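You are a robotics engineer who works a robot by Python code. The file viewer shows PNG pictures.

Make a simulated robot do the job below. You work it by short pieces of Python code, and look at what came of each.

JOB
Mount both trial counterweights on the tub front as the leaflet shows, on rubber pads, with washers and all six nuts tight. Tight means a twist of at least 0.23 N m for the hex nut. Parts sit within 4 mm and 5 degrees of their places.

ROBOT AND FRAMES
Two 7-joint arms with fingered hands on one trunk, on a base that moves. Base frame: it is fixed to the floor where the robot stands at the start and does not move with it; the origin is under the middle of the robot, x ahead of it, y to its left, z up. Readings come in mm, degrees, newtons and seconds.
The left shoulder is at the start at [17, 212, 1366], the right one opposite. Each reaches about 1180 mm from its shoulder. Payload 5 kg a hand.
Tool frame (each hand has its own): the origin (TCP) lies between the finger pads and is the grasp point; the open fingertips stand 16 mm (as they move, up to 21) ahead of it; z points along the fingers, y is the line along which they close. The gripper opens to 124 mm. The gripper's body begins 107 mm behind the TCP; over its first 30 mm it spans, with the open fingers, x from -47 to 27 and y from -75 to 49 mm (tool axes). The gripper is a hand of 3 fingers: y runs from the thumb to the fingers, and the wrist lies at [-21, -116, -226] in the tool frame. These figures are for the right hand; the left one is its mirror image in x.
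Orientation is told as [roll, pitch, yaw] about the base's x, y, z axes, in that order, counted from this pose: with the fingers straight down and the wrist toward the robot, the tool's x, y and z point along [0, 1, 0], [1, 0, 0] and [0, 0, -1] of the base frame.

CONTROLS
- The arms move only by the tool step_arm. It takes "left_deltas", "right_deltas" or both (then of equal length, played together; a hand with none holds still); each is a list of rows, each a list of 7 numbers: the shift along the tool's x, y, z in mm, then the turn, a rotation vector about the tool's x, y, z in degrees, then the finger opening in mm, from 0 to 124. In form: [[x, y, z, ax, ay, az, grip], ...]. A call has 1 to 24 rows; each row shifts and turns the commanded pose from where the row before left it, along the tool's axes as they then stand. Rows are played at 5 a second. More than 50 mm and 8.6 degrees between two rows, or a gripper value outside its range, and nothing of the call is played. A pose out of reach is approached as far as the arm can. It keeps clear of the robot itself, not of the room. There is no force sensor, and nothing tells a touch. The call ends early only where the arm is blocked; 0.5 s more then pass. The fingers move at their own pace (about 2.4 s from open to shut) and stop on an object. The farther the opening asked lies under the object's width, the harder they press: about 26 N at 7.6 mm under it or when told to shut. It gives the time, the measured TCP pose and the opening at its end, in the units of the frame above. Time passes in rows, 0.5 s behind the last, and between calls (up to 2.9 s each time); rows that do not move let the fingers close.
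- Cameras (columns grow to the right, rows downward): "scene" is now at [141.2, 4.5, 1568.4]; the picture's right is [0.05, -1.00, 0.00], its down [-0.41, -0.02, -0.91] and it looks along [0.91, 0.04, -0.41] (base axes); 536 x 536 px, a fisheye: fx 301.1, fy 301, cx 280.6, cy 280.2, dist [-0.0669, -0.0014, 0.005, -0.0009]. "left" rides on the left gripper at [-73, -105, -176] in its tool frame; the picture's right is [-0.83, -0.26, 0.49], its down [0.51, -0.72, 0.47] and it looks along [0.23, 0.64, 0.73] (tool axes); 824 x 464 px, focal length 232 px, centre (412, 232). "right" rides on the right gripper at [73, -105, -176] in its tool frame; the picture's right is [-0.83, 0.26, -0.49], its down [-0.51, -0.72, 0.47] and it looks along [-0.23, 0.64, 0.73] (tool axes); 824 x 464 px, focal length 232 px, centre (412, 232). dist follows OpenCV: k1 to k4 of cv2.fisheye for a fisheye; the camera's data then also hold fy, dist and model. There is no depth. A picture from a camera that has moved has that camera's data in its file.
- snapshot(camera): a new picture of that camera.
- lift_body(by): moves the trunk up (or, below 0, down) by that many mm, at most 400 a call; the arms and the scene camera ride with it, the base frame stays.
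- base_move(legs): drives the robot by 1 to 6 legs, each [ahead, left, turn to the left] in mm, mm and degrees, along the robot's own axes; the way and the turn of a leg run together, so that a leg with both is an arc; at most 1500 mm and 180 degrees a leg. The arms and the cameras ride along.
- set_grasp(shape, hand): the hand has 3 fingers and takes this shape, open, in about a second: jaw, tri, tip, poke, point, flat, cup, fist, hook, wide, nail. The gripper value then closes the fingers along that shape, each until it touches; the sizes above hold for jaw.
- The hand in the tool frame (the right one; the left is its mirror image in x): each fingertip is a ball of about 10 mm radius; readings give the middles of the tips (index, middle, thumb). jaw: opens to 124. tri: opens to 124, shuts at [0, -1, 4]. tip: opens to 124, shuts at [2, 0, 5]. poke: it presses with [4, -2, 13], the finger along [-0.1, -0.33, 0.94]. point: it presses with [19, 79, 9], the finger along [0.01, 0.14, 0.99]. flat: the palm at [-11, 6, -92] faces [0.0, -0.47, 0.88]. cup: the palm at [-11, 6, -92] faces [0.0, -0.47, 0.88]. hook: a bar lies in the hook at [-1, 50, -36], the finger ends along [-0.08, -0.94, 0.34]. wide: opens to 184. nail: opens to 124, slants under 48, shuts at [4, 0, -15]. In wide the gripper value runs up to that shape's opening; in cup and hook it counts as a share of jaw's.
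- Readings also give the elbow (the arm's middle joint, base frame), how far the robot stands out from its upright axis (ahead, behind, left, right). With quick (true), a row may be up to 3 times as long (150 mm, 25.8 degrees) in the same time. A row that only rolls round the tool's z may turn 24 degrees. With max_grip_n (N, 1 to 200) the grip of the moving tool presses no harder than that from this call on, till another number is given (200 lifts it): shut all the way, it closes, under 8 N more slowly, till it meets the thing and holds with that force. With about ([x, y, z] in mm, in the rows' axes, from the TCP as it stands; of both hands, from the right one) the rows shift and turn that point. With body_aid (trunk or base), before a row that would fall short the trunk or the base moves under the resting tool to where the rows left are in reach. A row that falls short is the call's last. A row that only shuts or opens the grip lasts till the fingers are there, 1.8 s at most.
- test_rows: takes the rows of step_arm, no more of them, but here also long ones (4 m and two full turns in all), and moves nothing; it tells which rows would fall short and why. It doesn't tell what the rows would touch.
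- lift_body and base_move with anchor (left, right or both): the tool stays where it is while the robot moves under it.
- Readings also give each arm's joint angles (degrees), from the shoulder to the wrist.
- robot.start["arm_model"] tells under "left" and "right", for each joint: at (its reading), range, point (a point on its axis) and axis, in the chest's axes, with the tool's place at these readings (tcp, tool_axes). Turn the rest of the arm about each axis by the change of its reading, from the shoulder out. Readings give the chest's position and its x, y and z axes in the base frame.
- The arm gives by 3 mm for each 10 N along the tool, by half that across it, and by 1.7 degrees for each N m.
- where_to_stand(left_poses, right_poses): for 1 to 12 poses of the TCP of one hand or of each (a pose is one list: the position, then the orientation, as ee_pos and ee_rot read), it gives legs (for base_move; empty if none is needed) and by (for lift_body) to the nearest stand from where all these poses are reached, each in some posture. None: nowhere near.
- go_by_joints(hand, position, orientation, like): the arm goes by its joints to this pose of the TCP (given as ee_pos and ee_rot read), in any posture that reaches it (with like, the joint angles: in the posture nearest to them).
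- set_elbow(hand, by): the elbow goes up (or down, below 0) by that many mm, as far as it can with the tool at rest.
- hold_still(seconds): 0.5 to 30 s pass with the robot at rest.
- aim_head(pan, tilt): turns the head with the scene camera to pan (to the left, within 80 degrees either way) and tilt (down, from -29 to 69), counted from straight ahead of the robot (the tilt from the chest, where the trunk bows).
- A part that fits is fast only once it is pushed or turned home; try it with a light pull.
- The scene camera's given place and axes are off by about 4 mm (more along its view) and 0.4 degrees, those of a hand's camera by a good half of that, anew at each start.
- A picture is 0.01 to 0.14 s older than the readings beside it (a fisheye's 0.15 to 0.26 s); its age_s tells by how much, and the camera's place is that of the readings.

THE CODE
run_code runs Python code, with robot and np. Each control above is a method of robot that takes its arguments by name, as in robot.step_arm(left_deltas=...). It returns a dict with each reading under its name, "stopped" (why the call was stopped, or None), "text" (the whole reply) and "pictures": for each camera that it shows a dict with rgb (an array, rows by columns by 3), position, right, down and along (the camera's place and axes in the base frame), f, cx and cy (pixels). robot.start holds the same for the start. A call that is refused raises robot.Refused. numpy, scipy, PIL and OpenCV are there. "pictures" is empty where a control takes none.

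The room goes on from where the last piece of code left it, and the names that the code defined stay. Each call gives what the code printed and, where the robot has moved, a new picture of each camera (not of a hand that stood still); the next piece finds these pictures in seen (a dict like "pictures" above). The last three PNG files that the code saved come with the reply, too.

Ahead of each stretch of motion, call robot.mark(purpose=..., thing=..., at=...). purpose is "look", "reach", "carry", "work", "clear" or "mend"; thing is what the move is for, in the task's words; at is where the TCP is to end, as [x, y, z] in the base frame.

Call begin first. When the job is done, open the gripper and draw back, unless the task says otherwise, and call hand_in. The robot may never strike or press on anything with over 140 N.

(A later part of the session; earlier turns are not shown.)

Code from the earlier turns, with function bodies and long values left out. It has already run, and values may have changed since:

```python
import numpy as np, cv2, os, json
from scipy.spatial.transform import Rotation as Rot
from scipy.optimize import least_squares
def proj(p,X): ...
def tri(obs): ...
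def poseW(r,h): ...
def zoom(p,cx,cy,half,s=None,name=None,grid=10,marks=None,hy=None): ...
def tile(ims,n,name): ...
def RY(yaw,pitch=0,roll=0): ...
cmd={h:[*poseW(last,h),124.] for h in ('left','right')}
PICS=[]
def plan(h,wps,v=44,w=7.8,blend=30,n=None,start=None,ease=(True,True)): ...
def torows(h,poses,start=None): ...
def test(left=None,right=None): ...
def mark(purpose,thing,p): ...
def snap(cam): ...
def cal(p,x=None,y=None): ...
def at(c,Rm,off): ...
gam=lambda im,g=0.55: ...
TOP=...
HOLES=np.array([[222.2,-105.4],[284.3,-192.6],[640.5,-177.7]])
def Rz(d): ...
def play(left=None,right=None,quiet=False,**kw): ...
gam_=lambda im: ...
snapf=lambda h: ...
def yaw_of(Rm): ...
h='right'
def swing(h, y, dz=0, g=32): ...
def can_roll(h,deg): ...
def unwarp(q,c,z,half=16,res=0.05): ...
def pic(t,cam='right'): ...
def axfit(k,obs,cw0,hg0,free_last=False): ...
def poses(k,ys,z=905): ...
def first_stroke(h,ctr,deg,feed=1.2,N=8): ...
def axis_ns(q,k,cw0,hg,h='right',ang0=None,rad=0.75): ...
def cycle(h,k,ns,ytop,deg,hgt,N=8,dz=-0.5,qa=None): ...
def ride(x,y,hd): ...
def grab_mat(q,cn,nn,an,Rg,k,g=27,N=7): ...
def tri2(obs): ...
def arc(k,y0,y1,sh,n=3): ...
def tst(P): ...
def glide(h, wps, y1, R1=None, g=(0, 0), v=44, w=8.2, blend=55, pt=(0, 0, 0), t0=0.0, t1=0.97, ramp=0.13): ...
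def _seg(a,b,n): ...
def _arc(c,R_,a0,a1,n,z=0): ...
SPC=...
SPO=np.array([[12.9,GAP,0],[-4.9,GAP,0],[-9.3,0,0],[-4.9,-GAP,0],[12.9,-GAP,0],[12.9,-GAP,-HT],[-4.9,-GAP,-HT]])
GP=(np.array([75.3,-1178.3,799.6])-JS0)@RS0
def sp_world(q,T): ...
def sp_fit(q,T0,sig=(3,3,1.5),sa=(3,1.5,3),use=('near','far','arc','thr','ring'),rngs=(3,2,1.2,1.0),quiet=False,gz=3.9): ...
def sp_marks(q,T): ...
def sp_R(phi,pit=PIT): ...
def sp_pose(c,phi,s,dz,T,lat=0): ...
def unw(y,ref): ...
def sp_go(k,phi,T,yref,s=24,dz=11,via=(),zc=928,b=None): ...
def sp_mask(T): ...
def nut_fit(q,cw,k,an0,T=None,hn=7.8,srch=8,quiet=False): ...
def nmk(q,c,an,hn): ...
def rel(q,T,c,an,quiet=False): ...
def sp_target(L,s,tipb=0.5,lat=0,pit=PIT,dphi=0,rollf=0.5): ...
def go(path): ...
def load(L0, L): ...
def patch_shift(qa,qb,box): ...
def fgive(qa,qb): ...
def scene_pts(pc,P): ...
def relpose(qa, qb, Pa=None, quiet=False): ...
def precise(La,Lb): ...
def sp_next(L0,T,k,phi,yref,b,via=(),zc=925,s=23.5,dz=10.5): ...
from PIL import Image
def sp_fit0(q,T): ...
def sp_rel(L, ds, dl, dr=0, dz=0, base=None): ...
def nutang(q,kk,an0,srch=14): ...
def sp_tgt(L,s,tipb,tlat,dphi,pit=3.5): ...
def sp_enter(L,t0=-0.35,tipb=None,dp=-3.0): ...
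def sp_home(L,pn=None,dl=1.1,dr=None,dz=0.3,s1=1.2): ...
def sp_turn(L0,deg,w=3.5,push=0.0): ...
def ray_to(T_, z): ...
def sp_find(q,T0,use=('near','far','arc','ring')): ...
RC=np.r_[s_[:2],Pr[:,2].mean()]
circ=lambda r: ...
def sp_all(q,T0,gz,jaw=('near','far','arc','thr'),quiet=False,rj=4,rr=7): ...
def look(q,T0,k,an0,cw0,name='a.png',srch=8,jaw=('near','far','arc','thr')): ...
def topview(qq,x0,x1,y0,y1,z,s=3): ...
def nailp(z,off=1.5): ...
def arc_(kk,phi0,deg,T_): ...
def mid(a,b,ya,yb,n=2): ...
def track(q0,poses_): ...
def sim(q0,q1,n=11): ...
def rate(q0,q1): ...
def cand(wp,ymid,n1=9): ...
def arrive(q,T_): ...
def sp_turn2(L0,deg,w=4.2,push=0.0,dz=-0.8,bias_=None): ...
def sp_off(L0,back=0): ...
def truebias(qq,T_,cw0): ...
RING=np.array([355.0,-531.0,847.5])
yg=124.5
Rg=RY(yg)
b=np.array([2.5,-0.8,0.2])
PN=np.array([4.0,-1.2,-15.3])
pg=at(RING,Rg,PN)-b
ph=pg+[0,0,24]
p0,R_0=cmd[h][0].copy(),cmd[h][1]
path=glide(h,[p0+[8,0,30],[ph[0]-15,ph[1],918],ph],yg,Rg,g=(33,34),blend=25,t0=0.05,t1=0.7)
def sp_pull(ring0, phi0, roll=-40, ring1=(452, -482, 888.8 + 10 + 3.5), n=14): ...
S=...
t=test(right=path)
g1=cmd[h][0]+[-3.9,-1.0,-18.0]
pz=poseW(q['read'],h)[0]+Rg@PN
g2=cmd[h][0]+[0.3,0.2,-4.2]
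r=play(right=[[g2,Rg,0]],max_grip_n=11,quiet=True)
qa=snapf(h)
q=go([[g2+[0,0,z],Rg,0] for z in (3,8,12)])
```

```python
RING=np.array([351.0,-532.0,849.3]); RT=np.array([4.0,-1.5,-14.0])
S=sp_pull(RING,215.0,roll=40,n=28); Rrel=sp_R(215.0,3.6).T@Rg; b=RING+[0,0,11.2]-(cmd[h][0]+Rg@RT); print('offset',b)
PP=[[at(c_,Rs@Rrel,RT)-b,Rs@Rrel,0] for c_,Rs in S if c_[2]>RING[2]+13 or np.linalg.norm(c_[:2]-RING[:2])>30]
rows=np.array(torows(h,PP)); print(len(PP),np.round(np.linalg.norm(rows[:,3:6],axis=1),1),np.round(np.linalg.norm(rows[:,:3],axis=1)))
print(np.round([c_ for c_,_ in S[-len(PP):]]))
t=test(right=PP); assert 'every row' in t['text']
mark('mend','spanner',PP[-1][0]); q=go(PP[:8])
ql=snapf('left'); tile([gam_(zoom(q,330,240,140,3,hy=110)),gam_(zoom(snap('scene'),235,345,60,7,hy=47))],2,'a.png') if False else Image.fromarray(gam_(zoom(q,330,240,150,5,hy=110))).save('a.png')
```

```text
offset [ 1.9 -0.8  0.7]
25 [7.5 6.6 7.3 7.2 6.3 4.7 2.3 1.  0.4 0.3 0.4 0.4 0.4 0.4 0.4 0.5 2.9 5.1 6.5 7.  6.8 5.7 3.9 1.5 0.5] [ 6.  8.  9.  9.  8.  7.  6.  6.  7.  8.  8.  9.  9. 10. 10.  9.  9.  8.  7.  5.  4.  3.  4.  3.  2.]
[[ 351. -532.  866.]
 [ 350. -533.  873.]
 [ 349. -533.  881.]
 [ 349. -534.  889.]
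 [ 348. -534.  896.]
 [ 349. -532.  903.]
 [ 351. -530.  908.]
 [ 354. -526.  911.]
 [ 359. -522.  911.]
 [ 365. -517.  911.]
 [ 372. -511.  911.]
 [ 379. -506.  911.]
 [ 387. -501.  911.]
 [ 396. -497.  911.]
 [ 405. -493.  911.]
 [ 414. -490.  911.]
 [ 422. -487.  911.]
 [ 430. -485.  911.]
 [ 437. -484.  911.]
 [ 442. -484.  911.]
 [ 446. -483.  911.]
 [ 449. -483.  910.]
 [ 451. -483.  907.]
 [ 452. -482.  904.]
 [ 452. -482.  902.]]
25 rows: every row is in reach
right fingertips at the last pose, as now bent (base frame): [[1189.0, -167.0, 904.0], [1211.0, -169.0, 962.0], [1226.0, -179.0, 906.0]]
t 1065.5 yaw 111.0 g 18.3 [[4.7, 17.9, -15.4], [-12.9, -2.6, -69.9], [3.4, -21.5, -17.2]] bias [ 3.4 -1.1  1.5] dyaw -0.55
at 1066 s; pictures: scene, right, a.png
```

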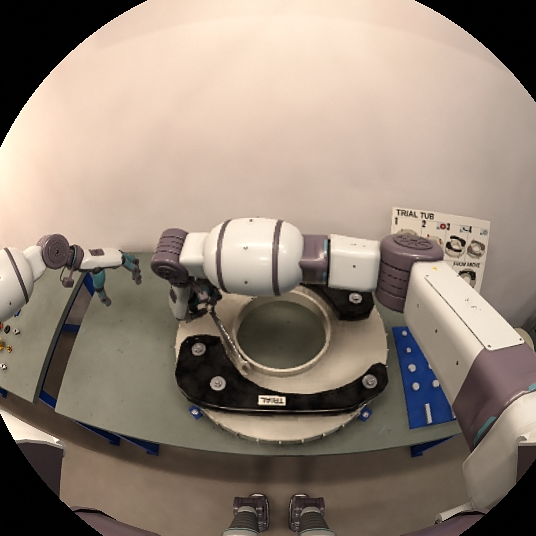

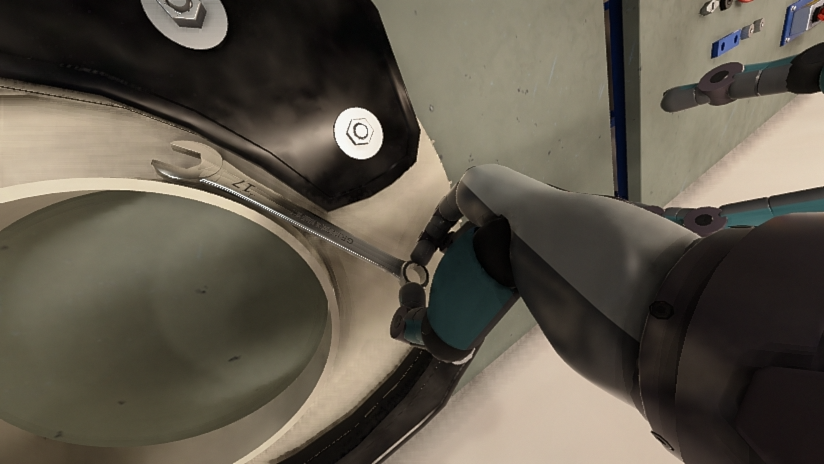

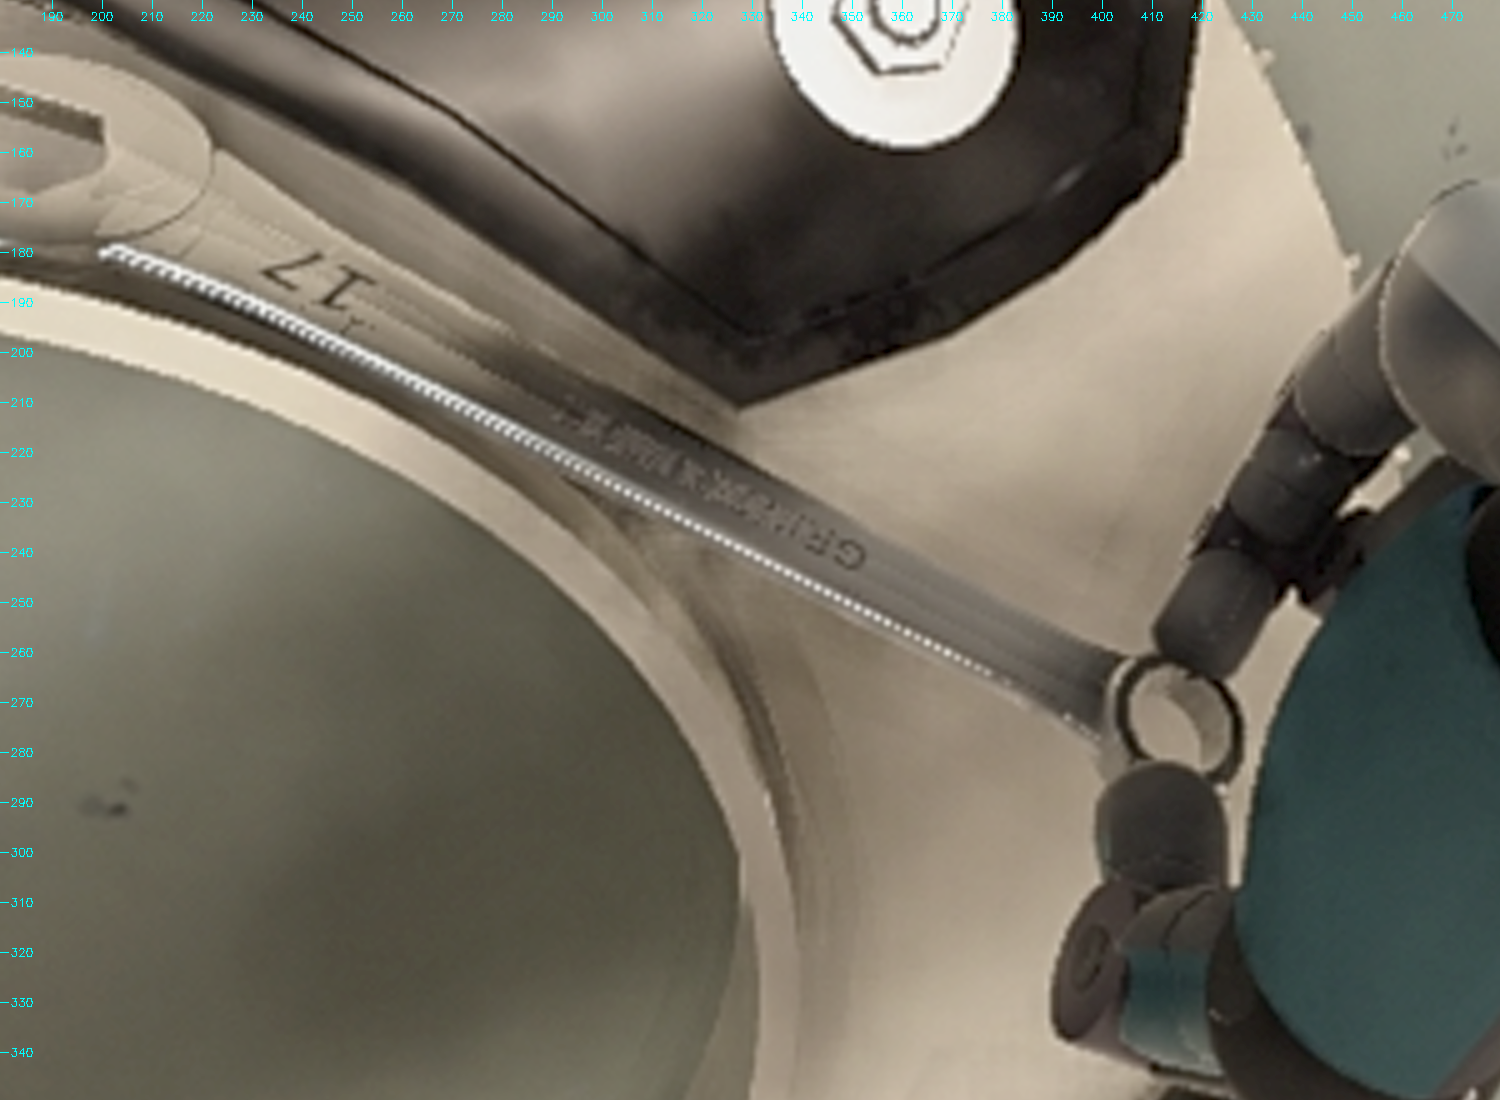

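```python
import inspect
mark('mend','spanner',PP[-1][0])
q=go(PP[8:21])
Image.fromarray(gam_(q['rgb'])).resize((1648,928),Image.BICUBIC).save('a.png')
```

```text
t 1068.6 yaw 115.9 g 0.0 [[6.3, 6.5, -14.1], [-12.3, -5.1, -67.9], [2.8, -8.3, -16.6]] bias [ 3.8 -1.7  1.5] dyaw -0.52
at 1069 s; pictures: scene, right, a.png
```

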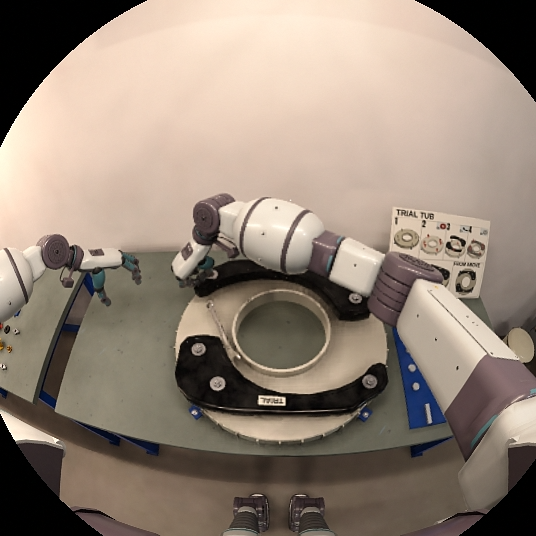

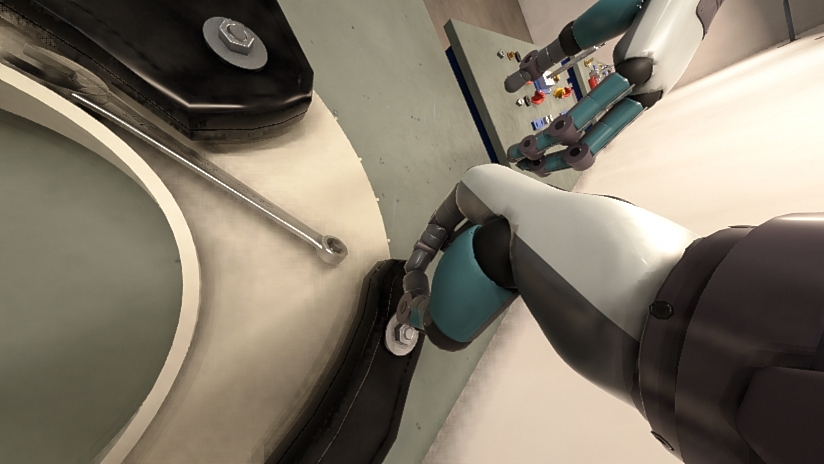

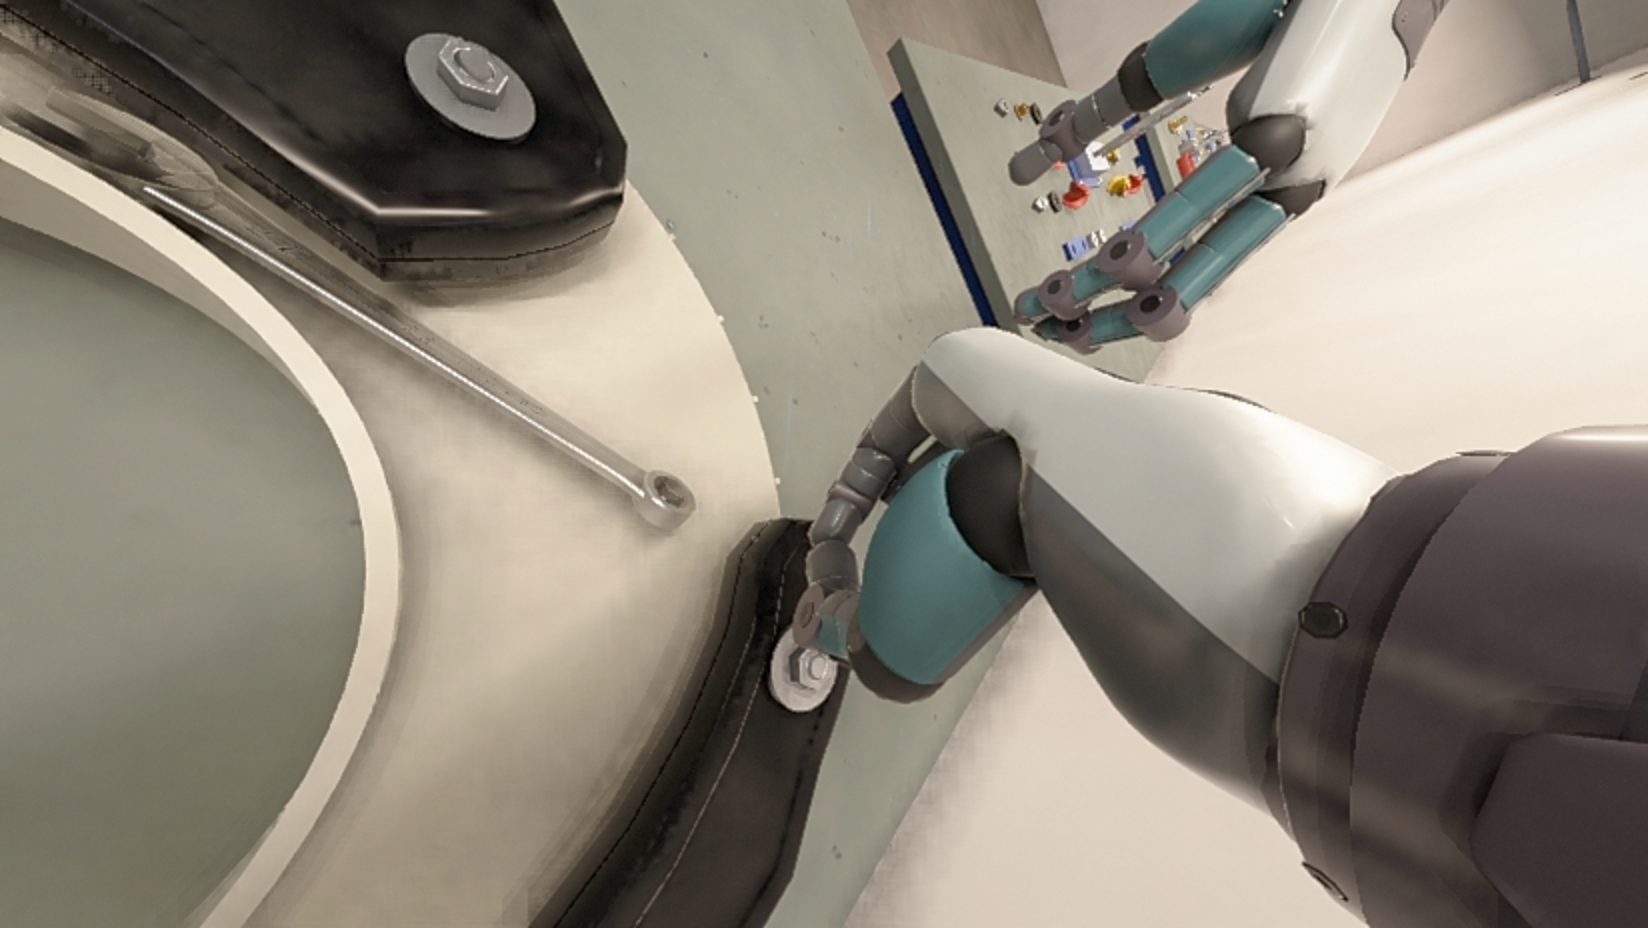

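```python
qs=snap('scene')
a=topview(q,170,420,-680,-440,845,s=3.4); b=topview(qs,170,420,-680,-440,845,s=3.4)
tile([a,b],2,'a.png')
zoom(gam(q['rgb'],0.55),80,70,80,10,'b.png',hy=55)
print([ (i,p['cam'],p['t']) for i,p in list(enumerate(PICS))[-14:]])
print(cmd[h], cal(q)['position'])
```

```text
[(406, 'left', None), (407, 'scene', None), (408, 'right', None), (409, 'right', None), (410, 'left', None), (411, 'right', None), (412, 'left', None), (413, 'right', None), (414, 'right', None), (415, 'right', None), (416, 'right', None), (417, 'left', None), (418, 'right', None), (419, 'scene', None)]
[array([ 451.4, -480. ,  898. ]), array([[-0.8, -0.4,  0.3],
       [-0.5,  0.9, -0. ],
       [-0.3, -0.2, -1. ]]), 0] [ 383.2 -599.  1066.8]
at 1069 s; pictures: a.png, b.png
```

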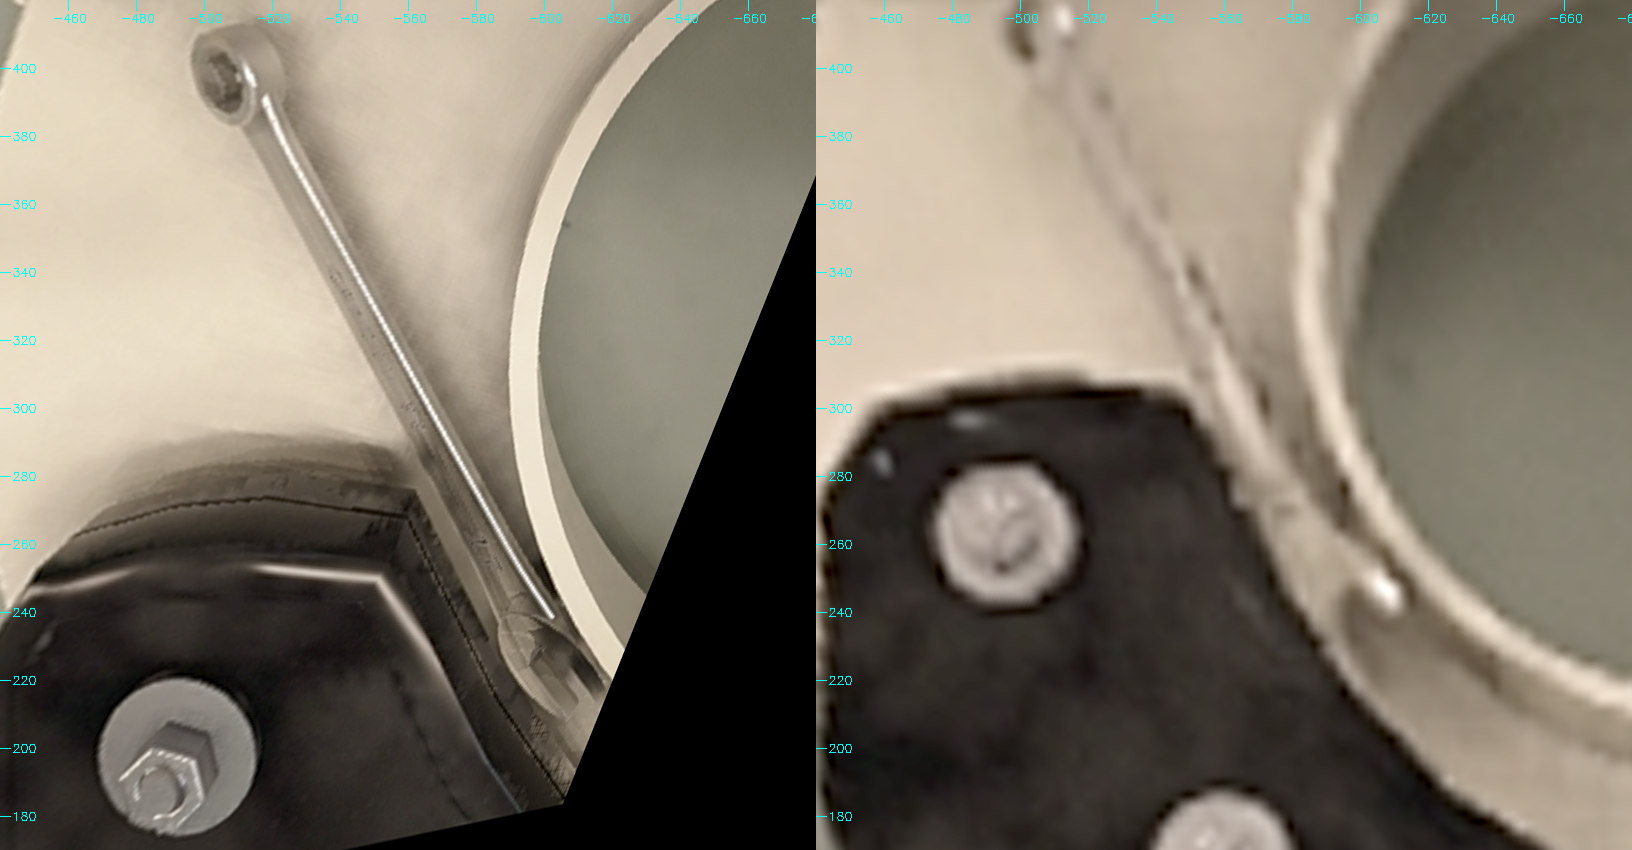

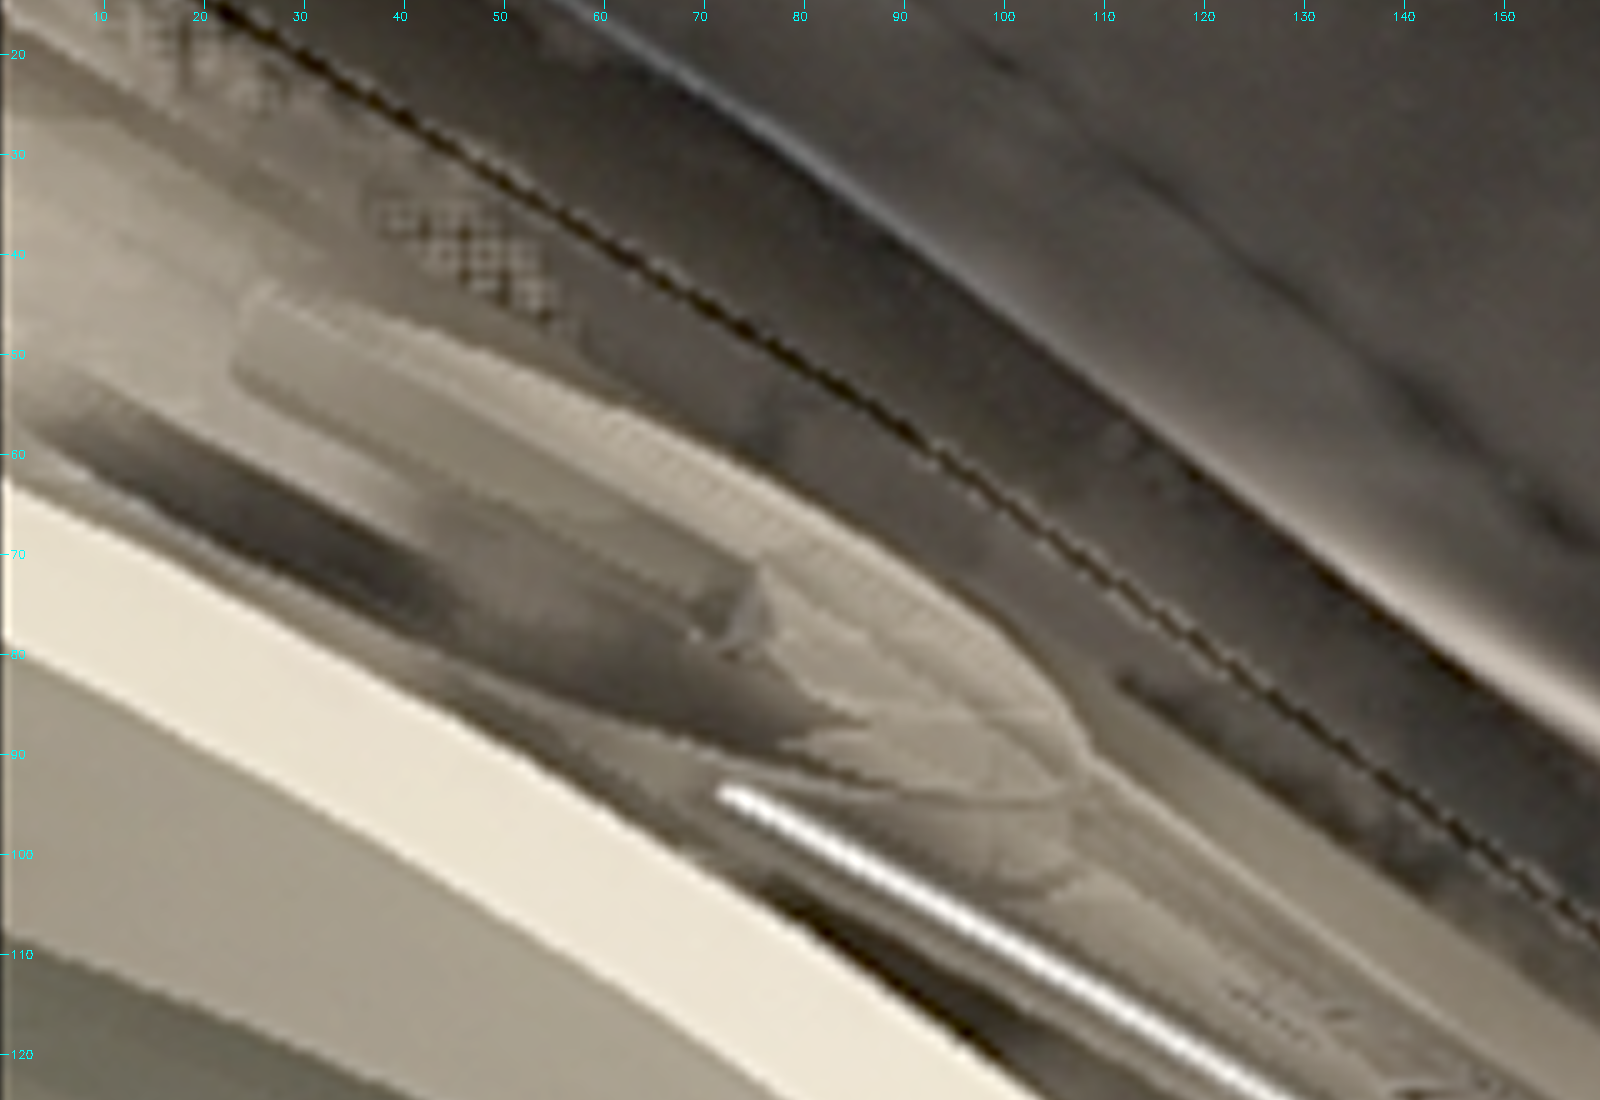

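```python
ql=snapf('left')
Image.fromarray(gam_(ql['rgb'])).resize((1648,928),Image.BICUBIC).save('a.png')
import types
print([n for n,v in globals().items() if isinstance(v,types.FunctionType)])
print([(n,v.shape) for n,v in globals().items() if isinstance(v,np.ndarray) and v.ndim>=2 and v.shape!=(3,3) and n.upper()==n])
print({n:(v[0].tolist(),v[-1].tolist(),len(v)) for n,v in SPC.items()})
print(np.round(SPO,1).tolist())
```

```text
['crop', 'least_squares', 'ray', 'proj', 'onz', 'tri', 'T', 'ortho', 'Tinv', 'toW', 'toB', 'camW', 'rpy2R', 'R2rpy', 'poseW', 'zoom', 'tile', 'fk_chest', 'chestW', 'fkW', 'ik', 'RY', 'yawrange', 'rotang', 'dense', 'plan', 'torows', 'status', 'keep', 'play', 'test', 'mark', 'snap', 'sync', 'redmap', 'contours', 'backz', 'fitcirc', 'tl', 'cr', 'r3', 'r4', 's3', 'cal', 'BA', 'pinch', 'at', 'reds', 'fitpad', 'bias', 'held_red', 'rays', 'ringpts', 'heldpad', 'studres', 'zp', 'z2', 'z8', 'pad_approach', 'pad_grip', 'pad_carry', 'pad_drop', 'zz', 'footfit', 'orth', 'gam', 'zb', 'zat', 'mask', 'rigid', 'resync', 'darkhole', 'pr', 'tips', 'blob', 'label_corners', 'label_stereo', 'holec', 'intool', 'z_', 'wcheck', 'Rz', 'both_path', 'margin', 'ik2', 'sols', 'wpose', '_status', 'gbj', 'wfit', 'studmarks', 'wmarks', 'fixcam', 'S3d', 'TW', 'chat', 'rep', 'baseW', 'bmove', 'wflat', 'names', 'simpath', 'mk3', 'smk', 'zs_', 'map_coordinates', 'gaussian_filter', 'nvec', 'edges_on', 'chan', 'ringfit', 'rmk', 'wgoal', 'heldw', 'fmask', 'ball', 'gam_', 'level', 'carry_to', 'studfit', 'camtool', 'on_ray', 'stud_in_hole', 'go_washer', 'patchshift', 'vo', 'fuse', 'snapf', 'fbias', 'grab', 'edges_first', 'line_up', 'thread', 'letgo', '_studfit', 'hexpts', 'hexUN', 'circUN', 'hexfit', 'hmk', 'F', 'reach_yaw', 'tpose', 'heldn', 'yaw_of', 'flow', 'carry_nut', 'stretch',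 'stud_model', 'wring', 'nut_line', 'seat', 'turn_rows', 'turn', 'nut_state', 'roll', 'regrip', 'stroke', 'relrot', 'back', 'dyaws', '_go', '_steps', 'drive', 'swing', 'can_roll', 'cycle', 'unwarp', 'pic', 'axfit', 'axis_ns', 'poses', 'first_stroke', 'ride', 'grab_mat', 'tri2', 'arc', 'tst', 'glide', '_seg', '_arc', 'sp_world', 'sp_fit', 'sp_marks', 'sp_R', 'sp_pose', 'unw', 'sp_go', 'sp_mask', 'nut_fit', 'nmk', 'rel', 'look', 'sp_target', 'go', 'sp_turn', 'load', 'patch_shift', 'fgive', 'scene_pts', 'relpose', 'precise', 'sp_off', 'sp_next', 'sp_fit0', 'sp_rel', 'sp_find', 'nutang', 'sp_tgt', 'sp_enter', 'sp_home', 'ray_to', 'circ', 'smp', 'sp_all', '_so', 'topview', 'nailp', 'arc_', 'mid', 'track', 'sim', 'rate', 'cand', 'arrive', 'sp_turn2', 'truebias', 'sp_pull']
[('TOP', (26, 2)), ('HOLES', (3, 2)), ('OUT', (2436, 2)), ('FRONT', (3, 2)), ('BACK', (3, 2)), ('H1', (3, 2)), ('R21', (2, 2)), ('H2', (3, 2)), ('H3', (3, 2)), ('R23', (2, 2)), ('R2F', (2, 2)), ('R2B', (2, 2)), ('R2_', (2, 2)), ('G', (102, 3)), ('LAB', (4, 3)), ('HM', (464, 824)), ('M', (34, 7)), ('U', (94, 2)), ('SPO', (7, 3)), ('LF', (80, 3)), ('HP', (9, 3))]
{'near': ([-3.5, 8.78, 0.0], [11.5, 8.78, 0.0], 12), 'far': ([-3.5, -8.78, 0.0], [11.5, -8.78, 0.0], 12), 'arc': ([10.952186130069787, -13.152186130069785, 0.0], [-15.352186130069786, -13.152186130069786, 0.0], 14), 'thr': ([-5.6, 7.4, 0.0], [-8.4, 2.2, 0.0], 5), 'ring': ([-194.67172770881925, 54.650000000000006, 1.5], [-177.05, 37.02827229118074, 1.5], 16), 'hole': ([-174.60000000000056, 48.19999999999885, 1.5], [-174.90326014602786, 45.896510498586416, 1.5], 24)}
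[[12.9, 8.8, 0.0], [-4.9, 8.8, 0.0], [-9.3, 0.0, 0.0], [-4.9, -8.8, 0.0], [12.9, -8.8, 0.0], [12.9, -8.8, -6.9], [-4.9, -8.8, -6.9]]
at 1069 s; pictures: a.png
```

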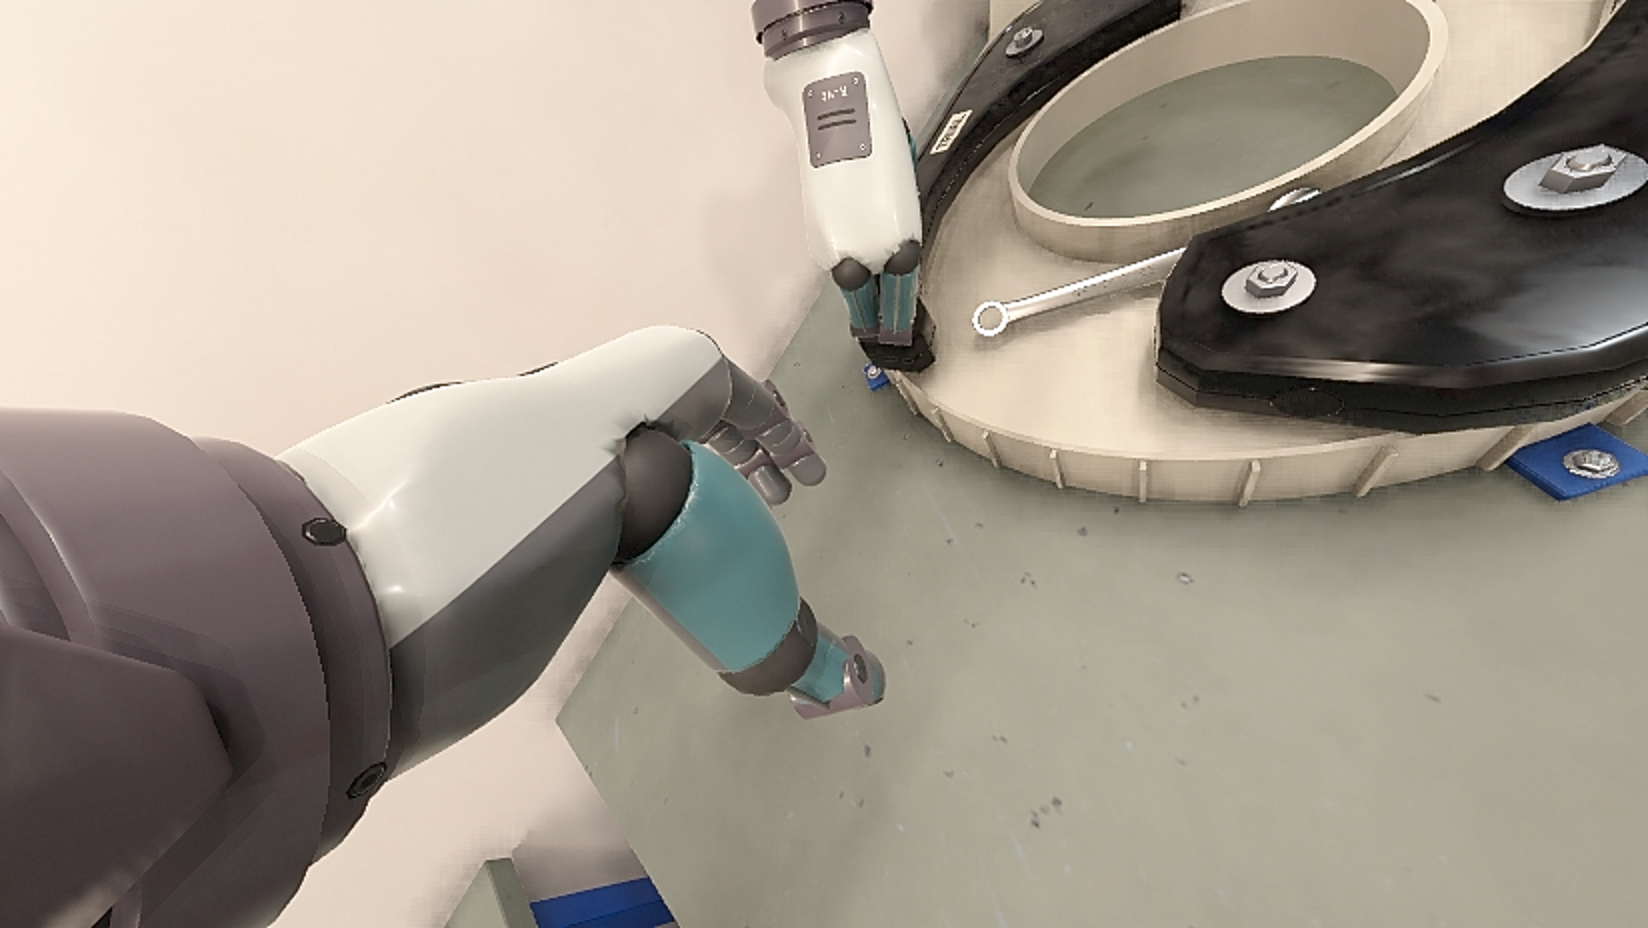

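```python
zoom(gam(ql['rgb'],1.2),575,130,100,9,'a.png',hy=45)
zoom(gam(q['rgb'],0.9),300,225,60,14,'b.png',hy=48)
print(TOP.tolist(),HOLES.tolist())
```

```text
[[265.0, -70.0], [228.0, -68.0], [195.0, -76.0], [180.0, -98.0], [180.0, -170.0], [192.0, -205.0], [222.0, -232.0], [262.0, -240.0], [318.0, -246.0], [450.0, -243.0], [590.0, -238.0], [672.0, -184.0], [676.0, -170.0], [676.0, -140.0], [665.0, -136.0], [625.0, -172.0], [585.0, -192.0], [540.0, -204.0], [490.0, -210.0], [440.0, -209.0], [400.0, -203.0], [370.0, -191.0], [335.0, -170.0], [310.0, -149.0], [288.0, -120.0], [275.0, -92.0]] [[222.2, -105.4], [284.3, -192.6], [640.5, -177.7]]
at 1069 s; pictures: a.png, b.png
```

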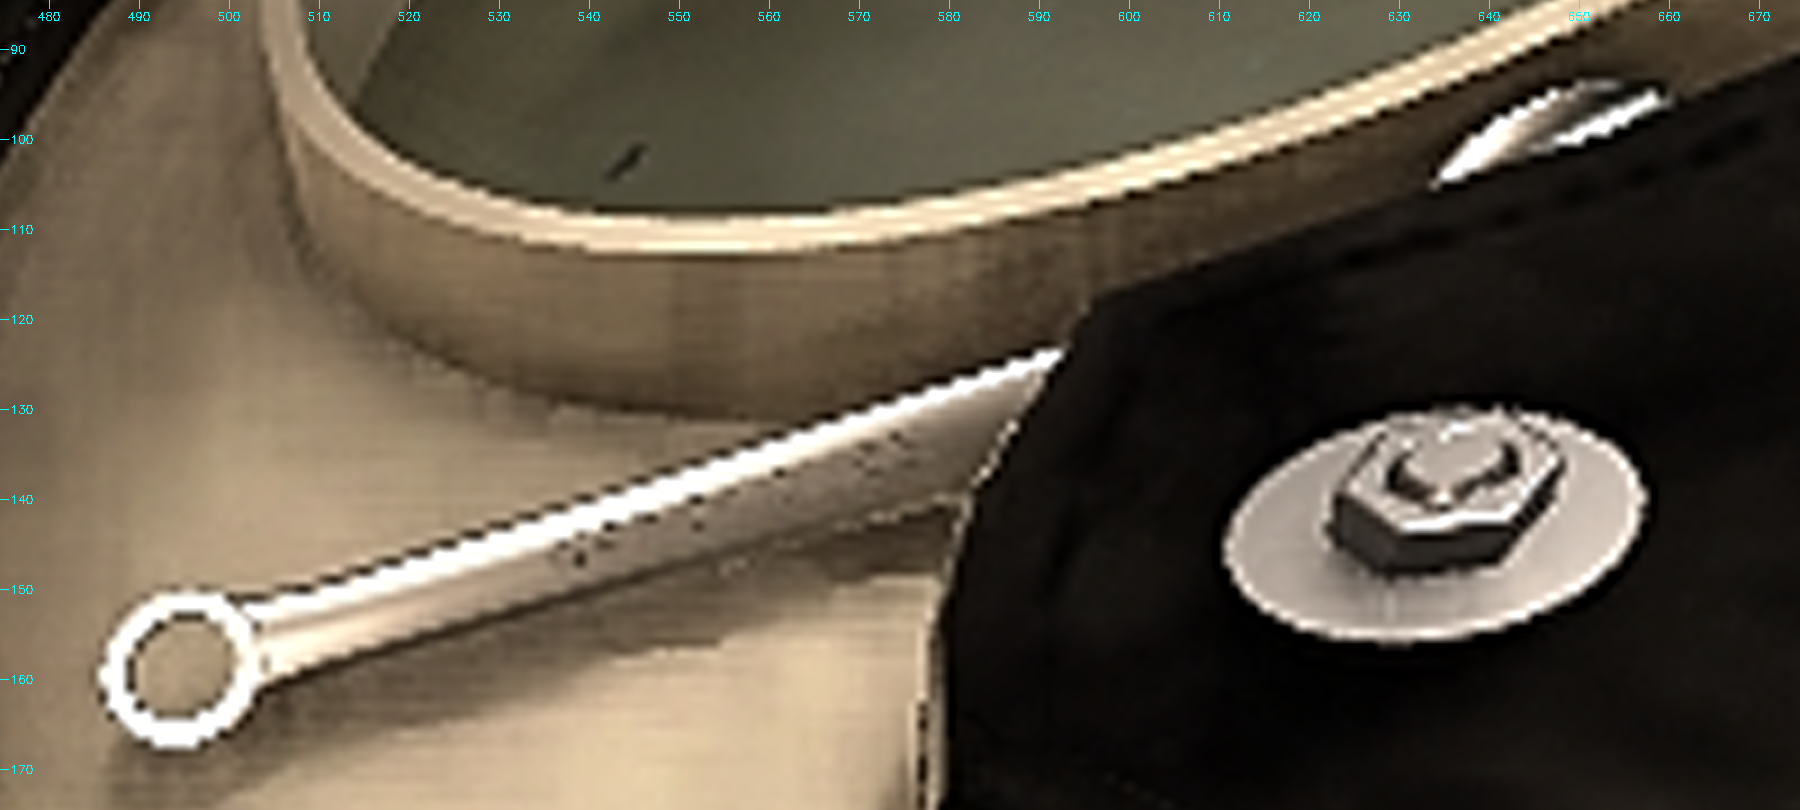

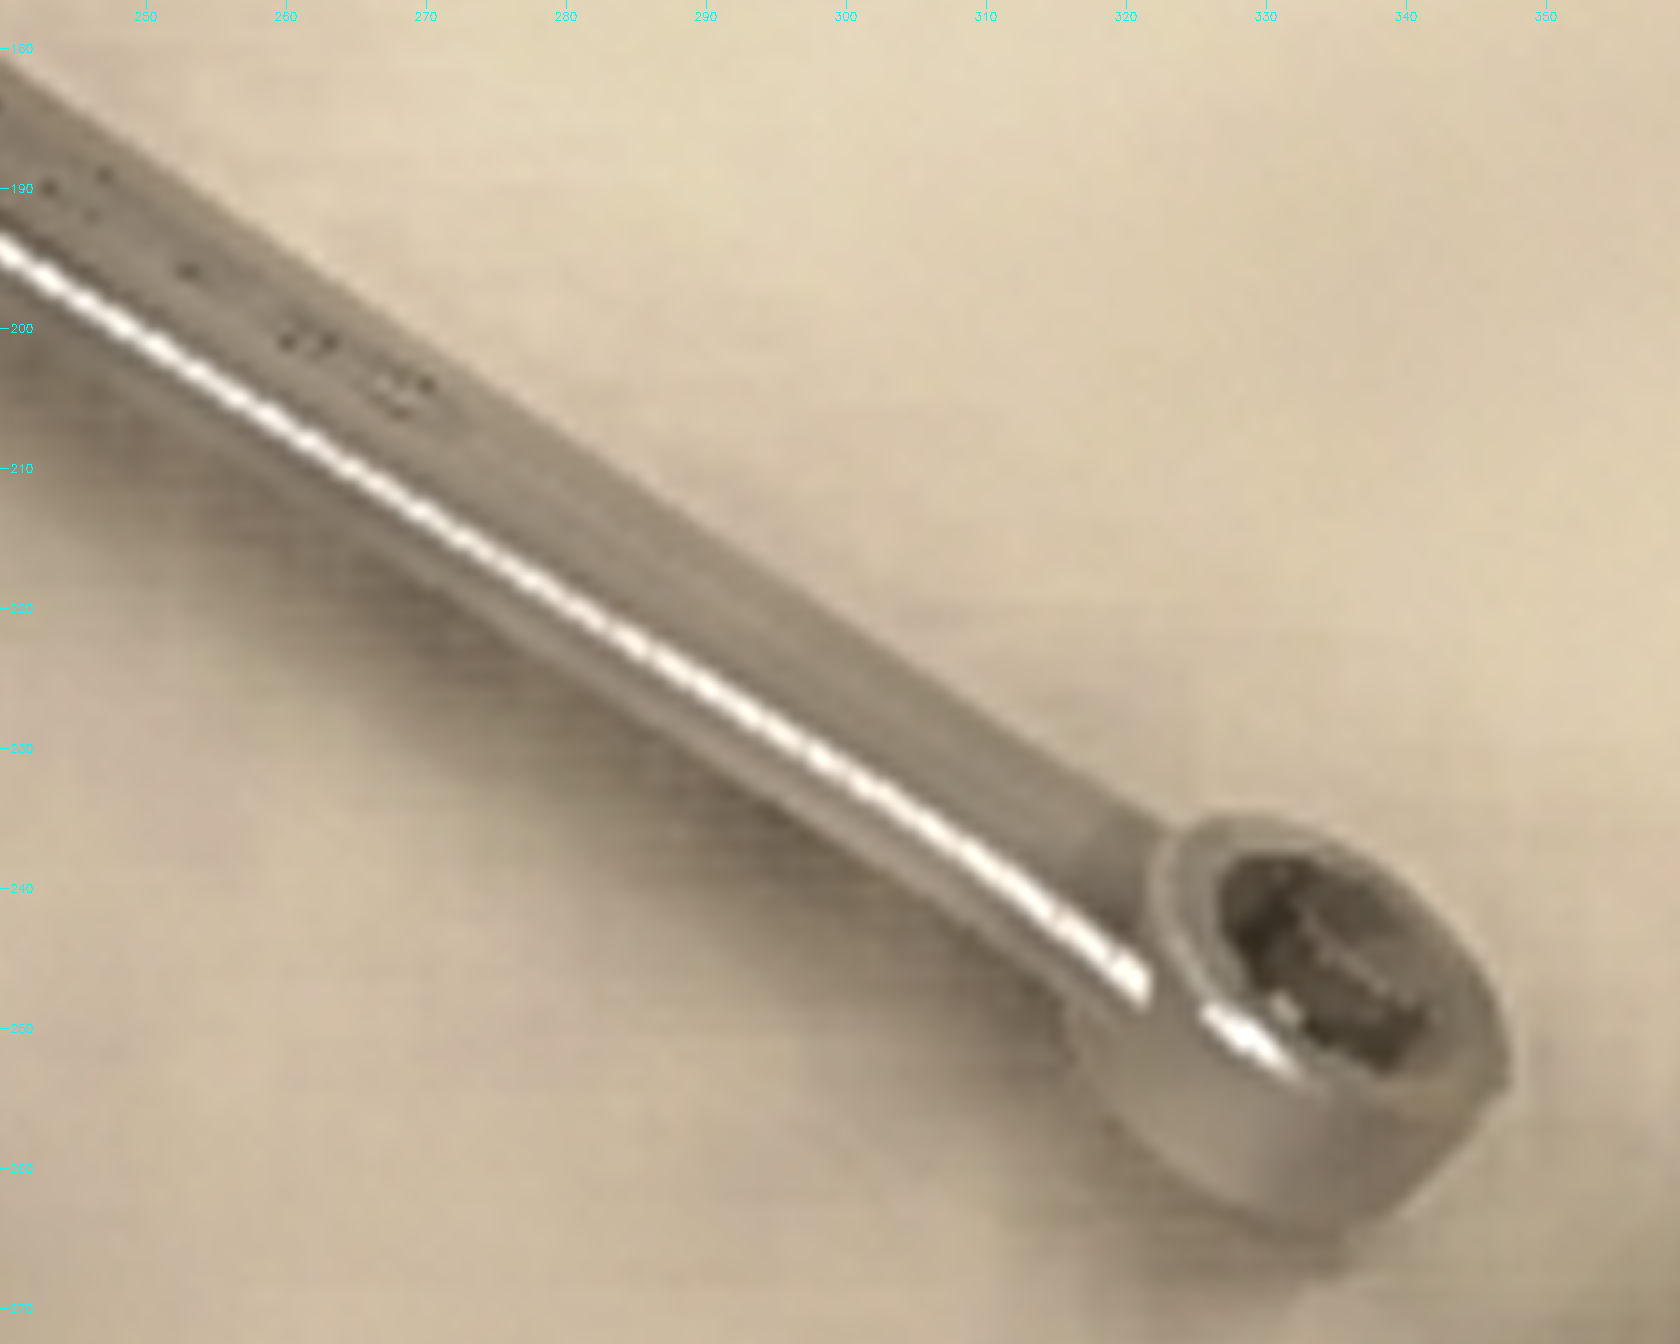

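```python
qr=q; cr_,cl_=cal(qr),cal(ql)
X,e=tri([(cr_,334.6,245.2),(cl_,494.6,158.8)]); print('ring top centre',X,e)
SH=np.array([183.5,-48.2,0])/189.7   # shaft direction ring->jaw in the spanner frame
SN=np.array([48.2,183.5,0])/189.7
def sp_from(ring,phi,el,ro,flip=False):
    # shaft frame: x ring->jaw, z the upper face
    Rs=sp_R(phi,el)@Rot.from_rotvec([ro,0,0],degrees=True).as_matrix(); B=np.stack([SH,SN,[0,0,1]],1); Rw=Rs@B.T
    return ring-Rw@RC,Rw,Rs
def allpts(): 
    sh=[np.array([-0,0,-0.7])-SH*s_+SN*w_ for s_ in np.linspace(25,175,16) for w_ in (-7.5,7.5)]
    return np.vstack([SPO]+[SPC[n_][::2] for n_ in SPC]+[sh])
obs=[(cr_,RC,(334.6,245.2)),(cl_,RC,(494.6,158.8)),(cr_,[12.9,-8.8,0],(26,43.5)),(cr_,[-4.9,-8.8,0],(75,70.5)),(cr_,[12.9,-8.8,-6.9],(23,51)),(cl_,[12.9,8.8,0],(659,95))]
def res(x):
    o,Rw,_=sp_from(x[:3],*x[3:]); return np.concatenate([proj(c_,o+Rw@np.array(P_,float))-u_ for c_,P_,u_ in obs])
s=least_squares(res,np.r_[X,206,0,55]); print(s.x,s.fun.round(1))
o,Rw,Rs=sp_from(s.x[:3],*s.x[3:]); print('jaw',o,'GP',o+Rw@GP,'normal',Rw[:,2])
P_=o+allpts()@Rw.T
zoom(gam(qr['rgb'],0.7),180,150,180,5,'a.png',hy=125,marks=proj(cr_,P_),grid=20)
zoom(gam(ql['rgb'],1.0),575,130,100,9,'b.png',hy=45,marks=proj(cl_,P_))
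```

```text
ring top centre [ 396.3 -511.7  861.3] [array([1.3, 0.9]), array([ 0.9, -0.1])]
[ 397.  -510.9  858.6  209.1   -0.2   27.6] [ 1.3  1.6  0.7  1.4 -1.8 -0.8  0.7 -1.   1.3  2.6  2.8 -1.3]
jaw [ 231.5 -603.7  857.9] GP [ 307.1 -562.5  854.4] normal [-0.2  0.4  0.9]
at 1069 s; pictures: a.png, b.png
```

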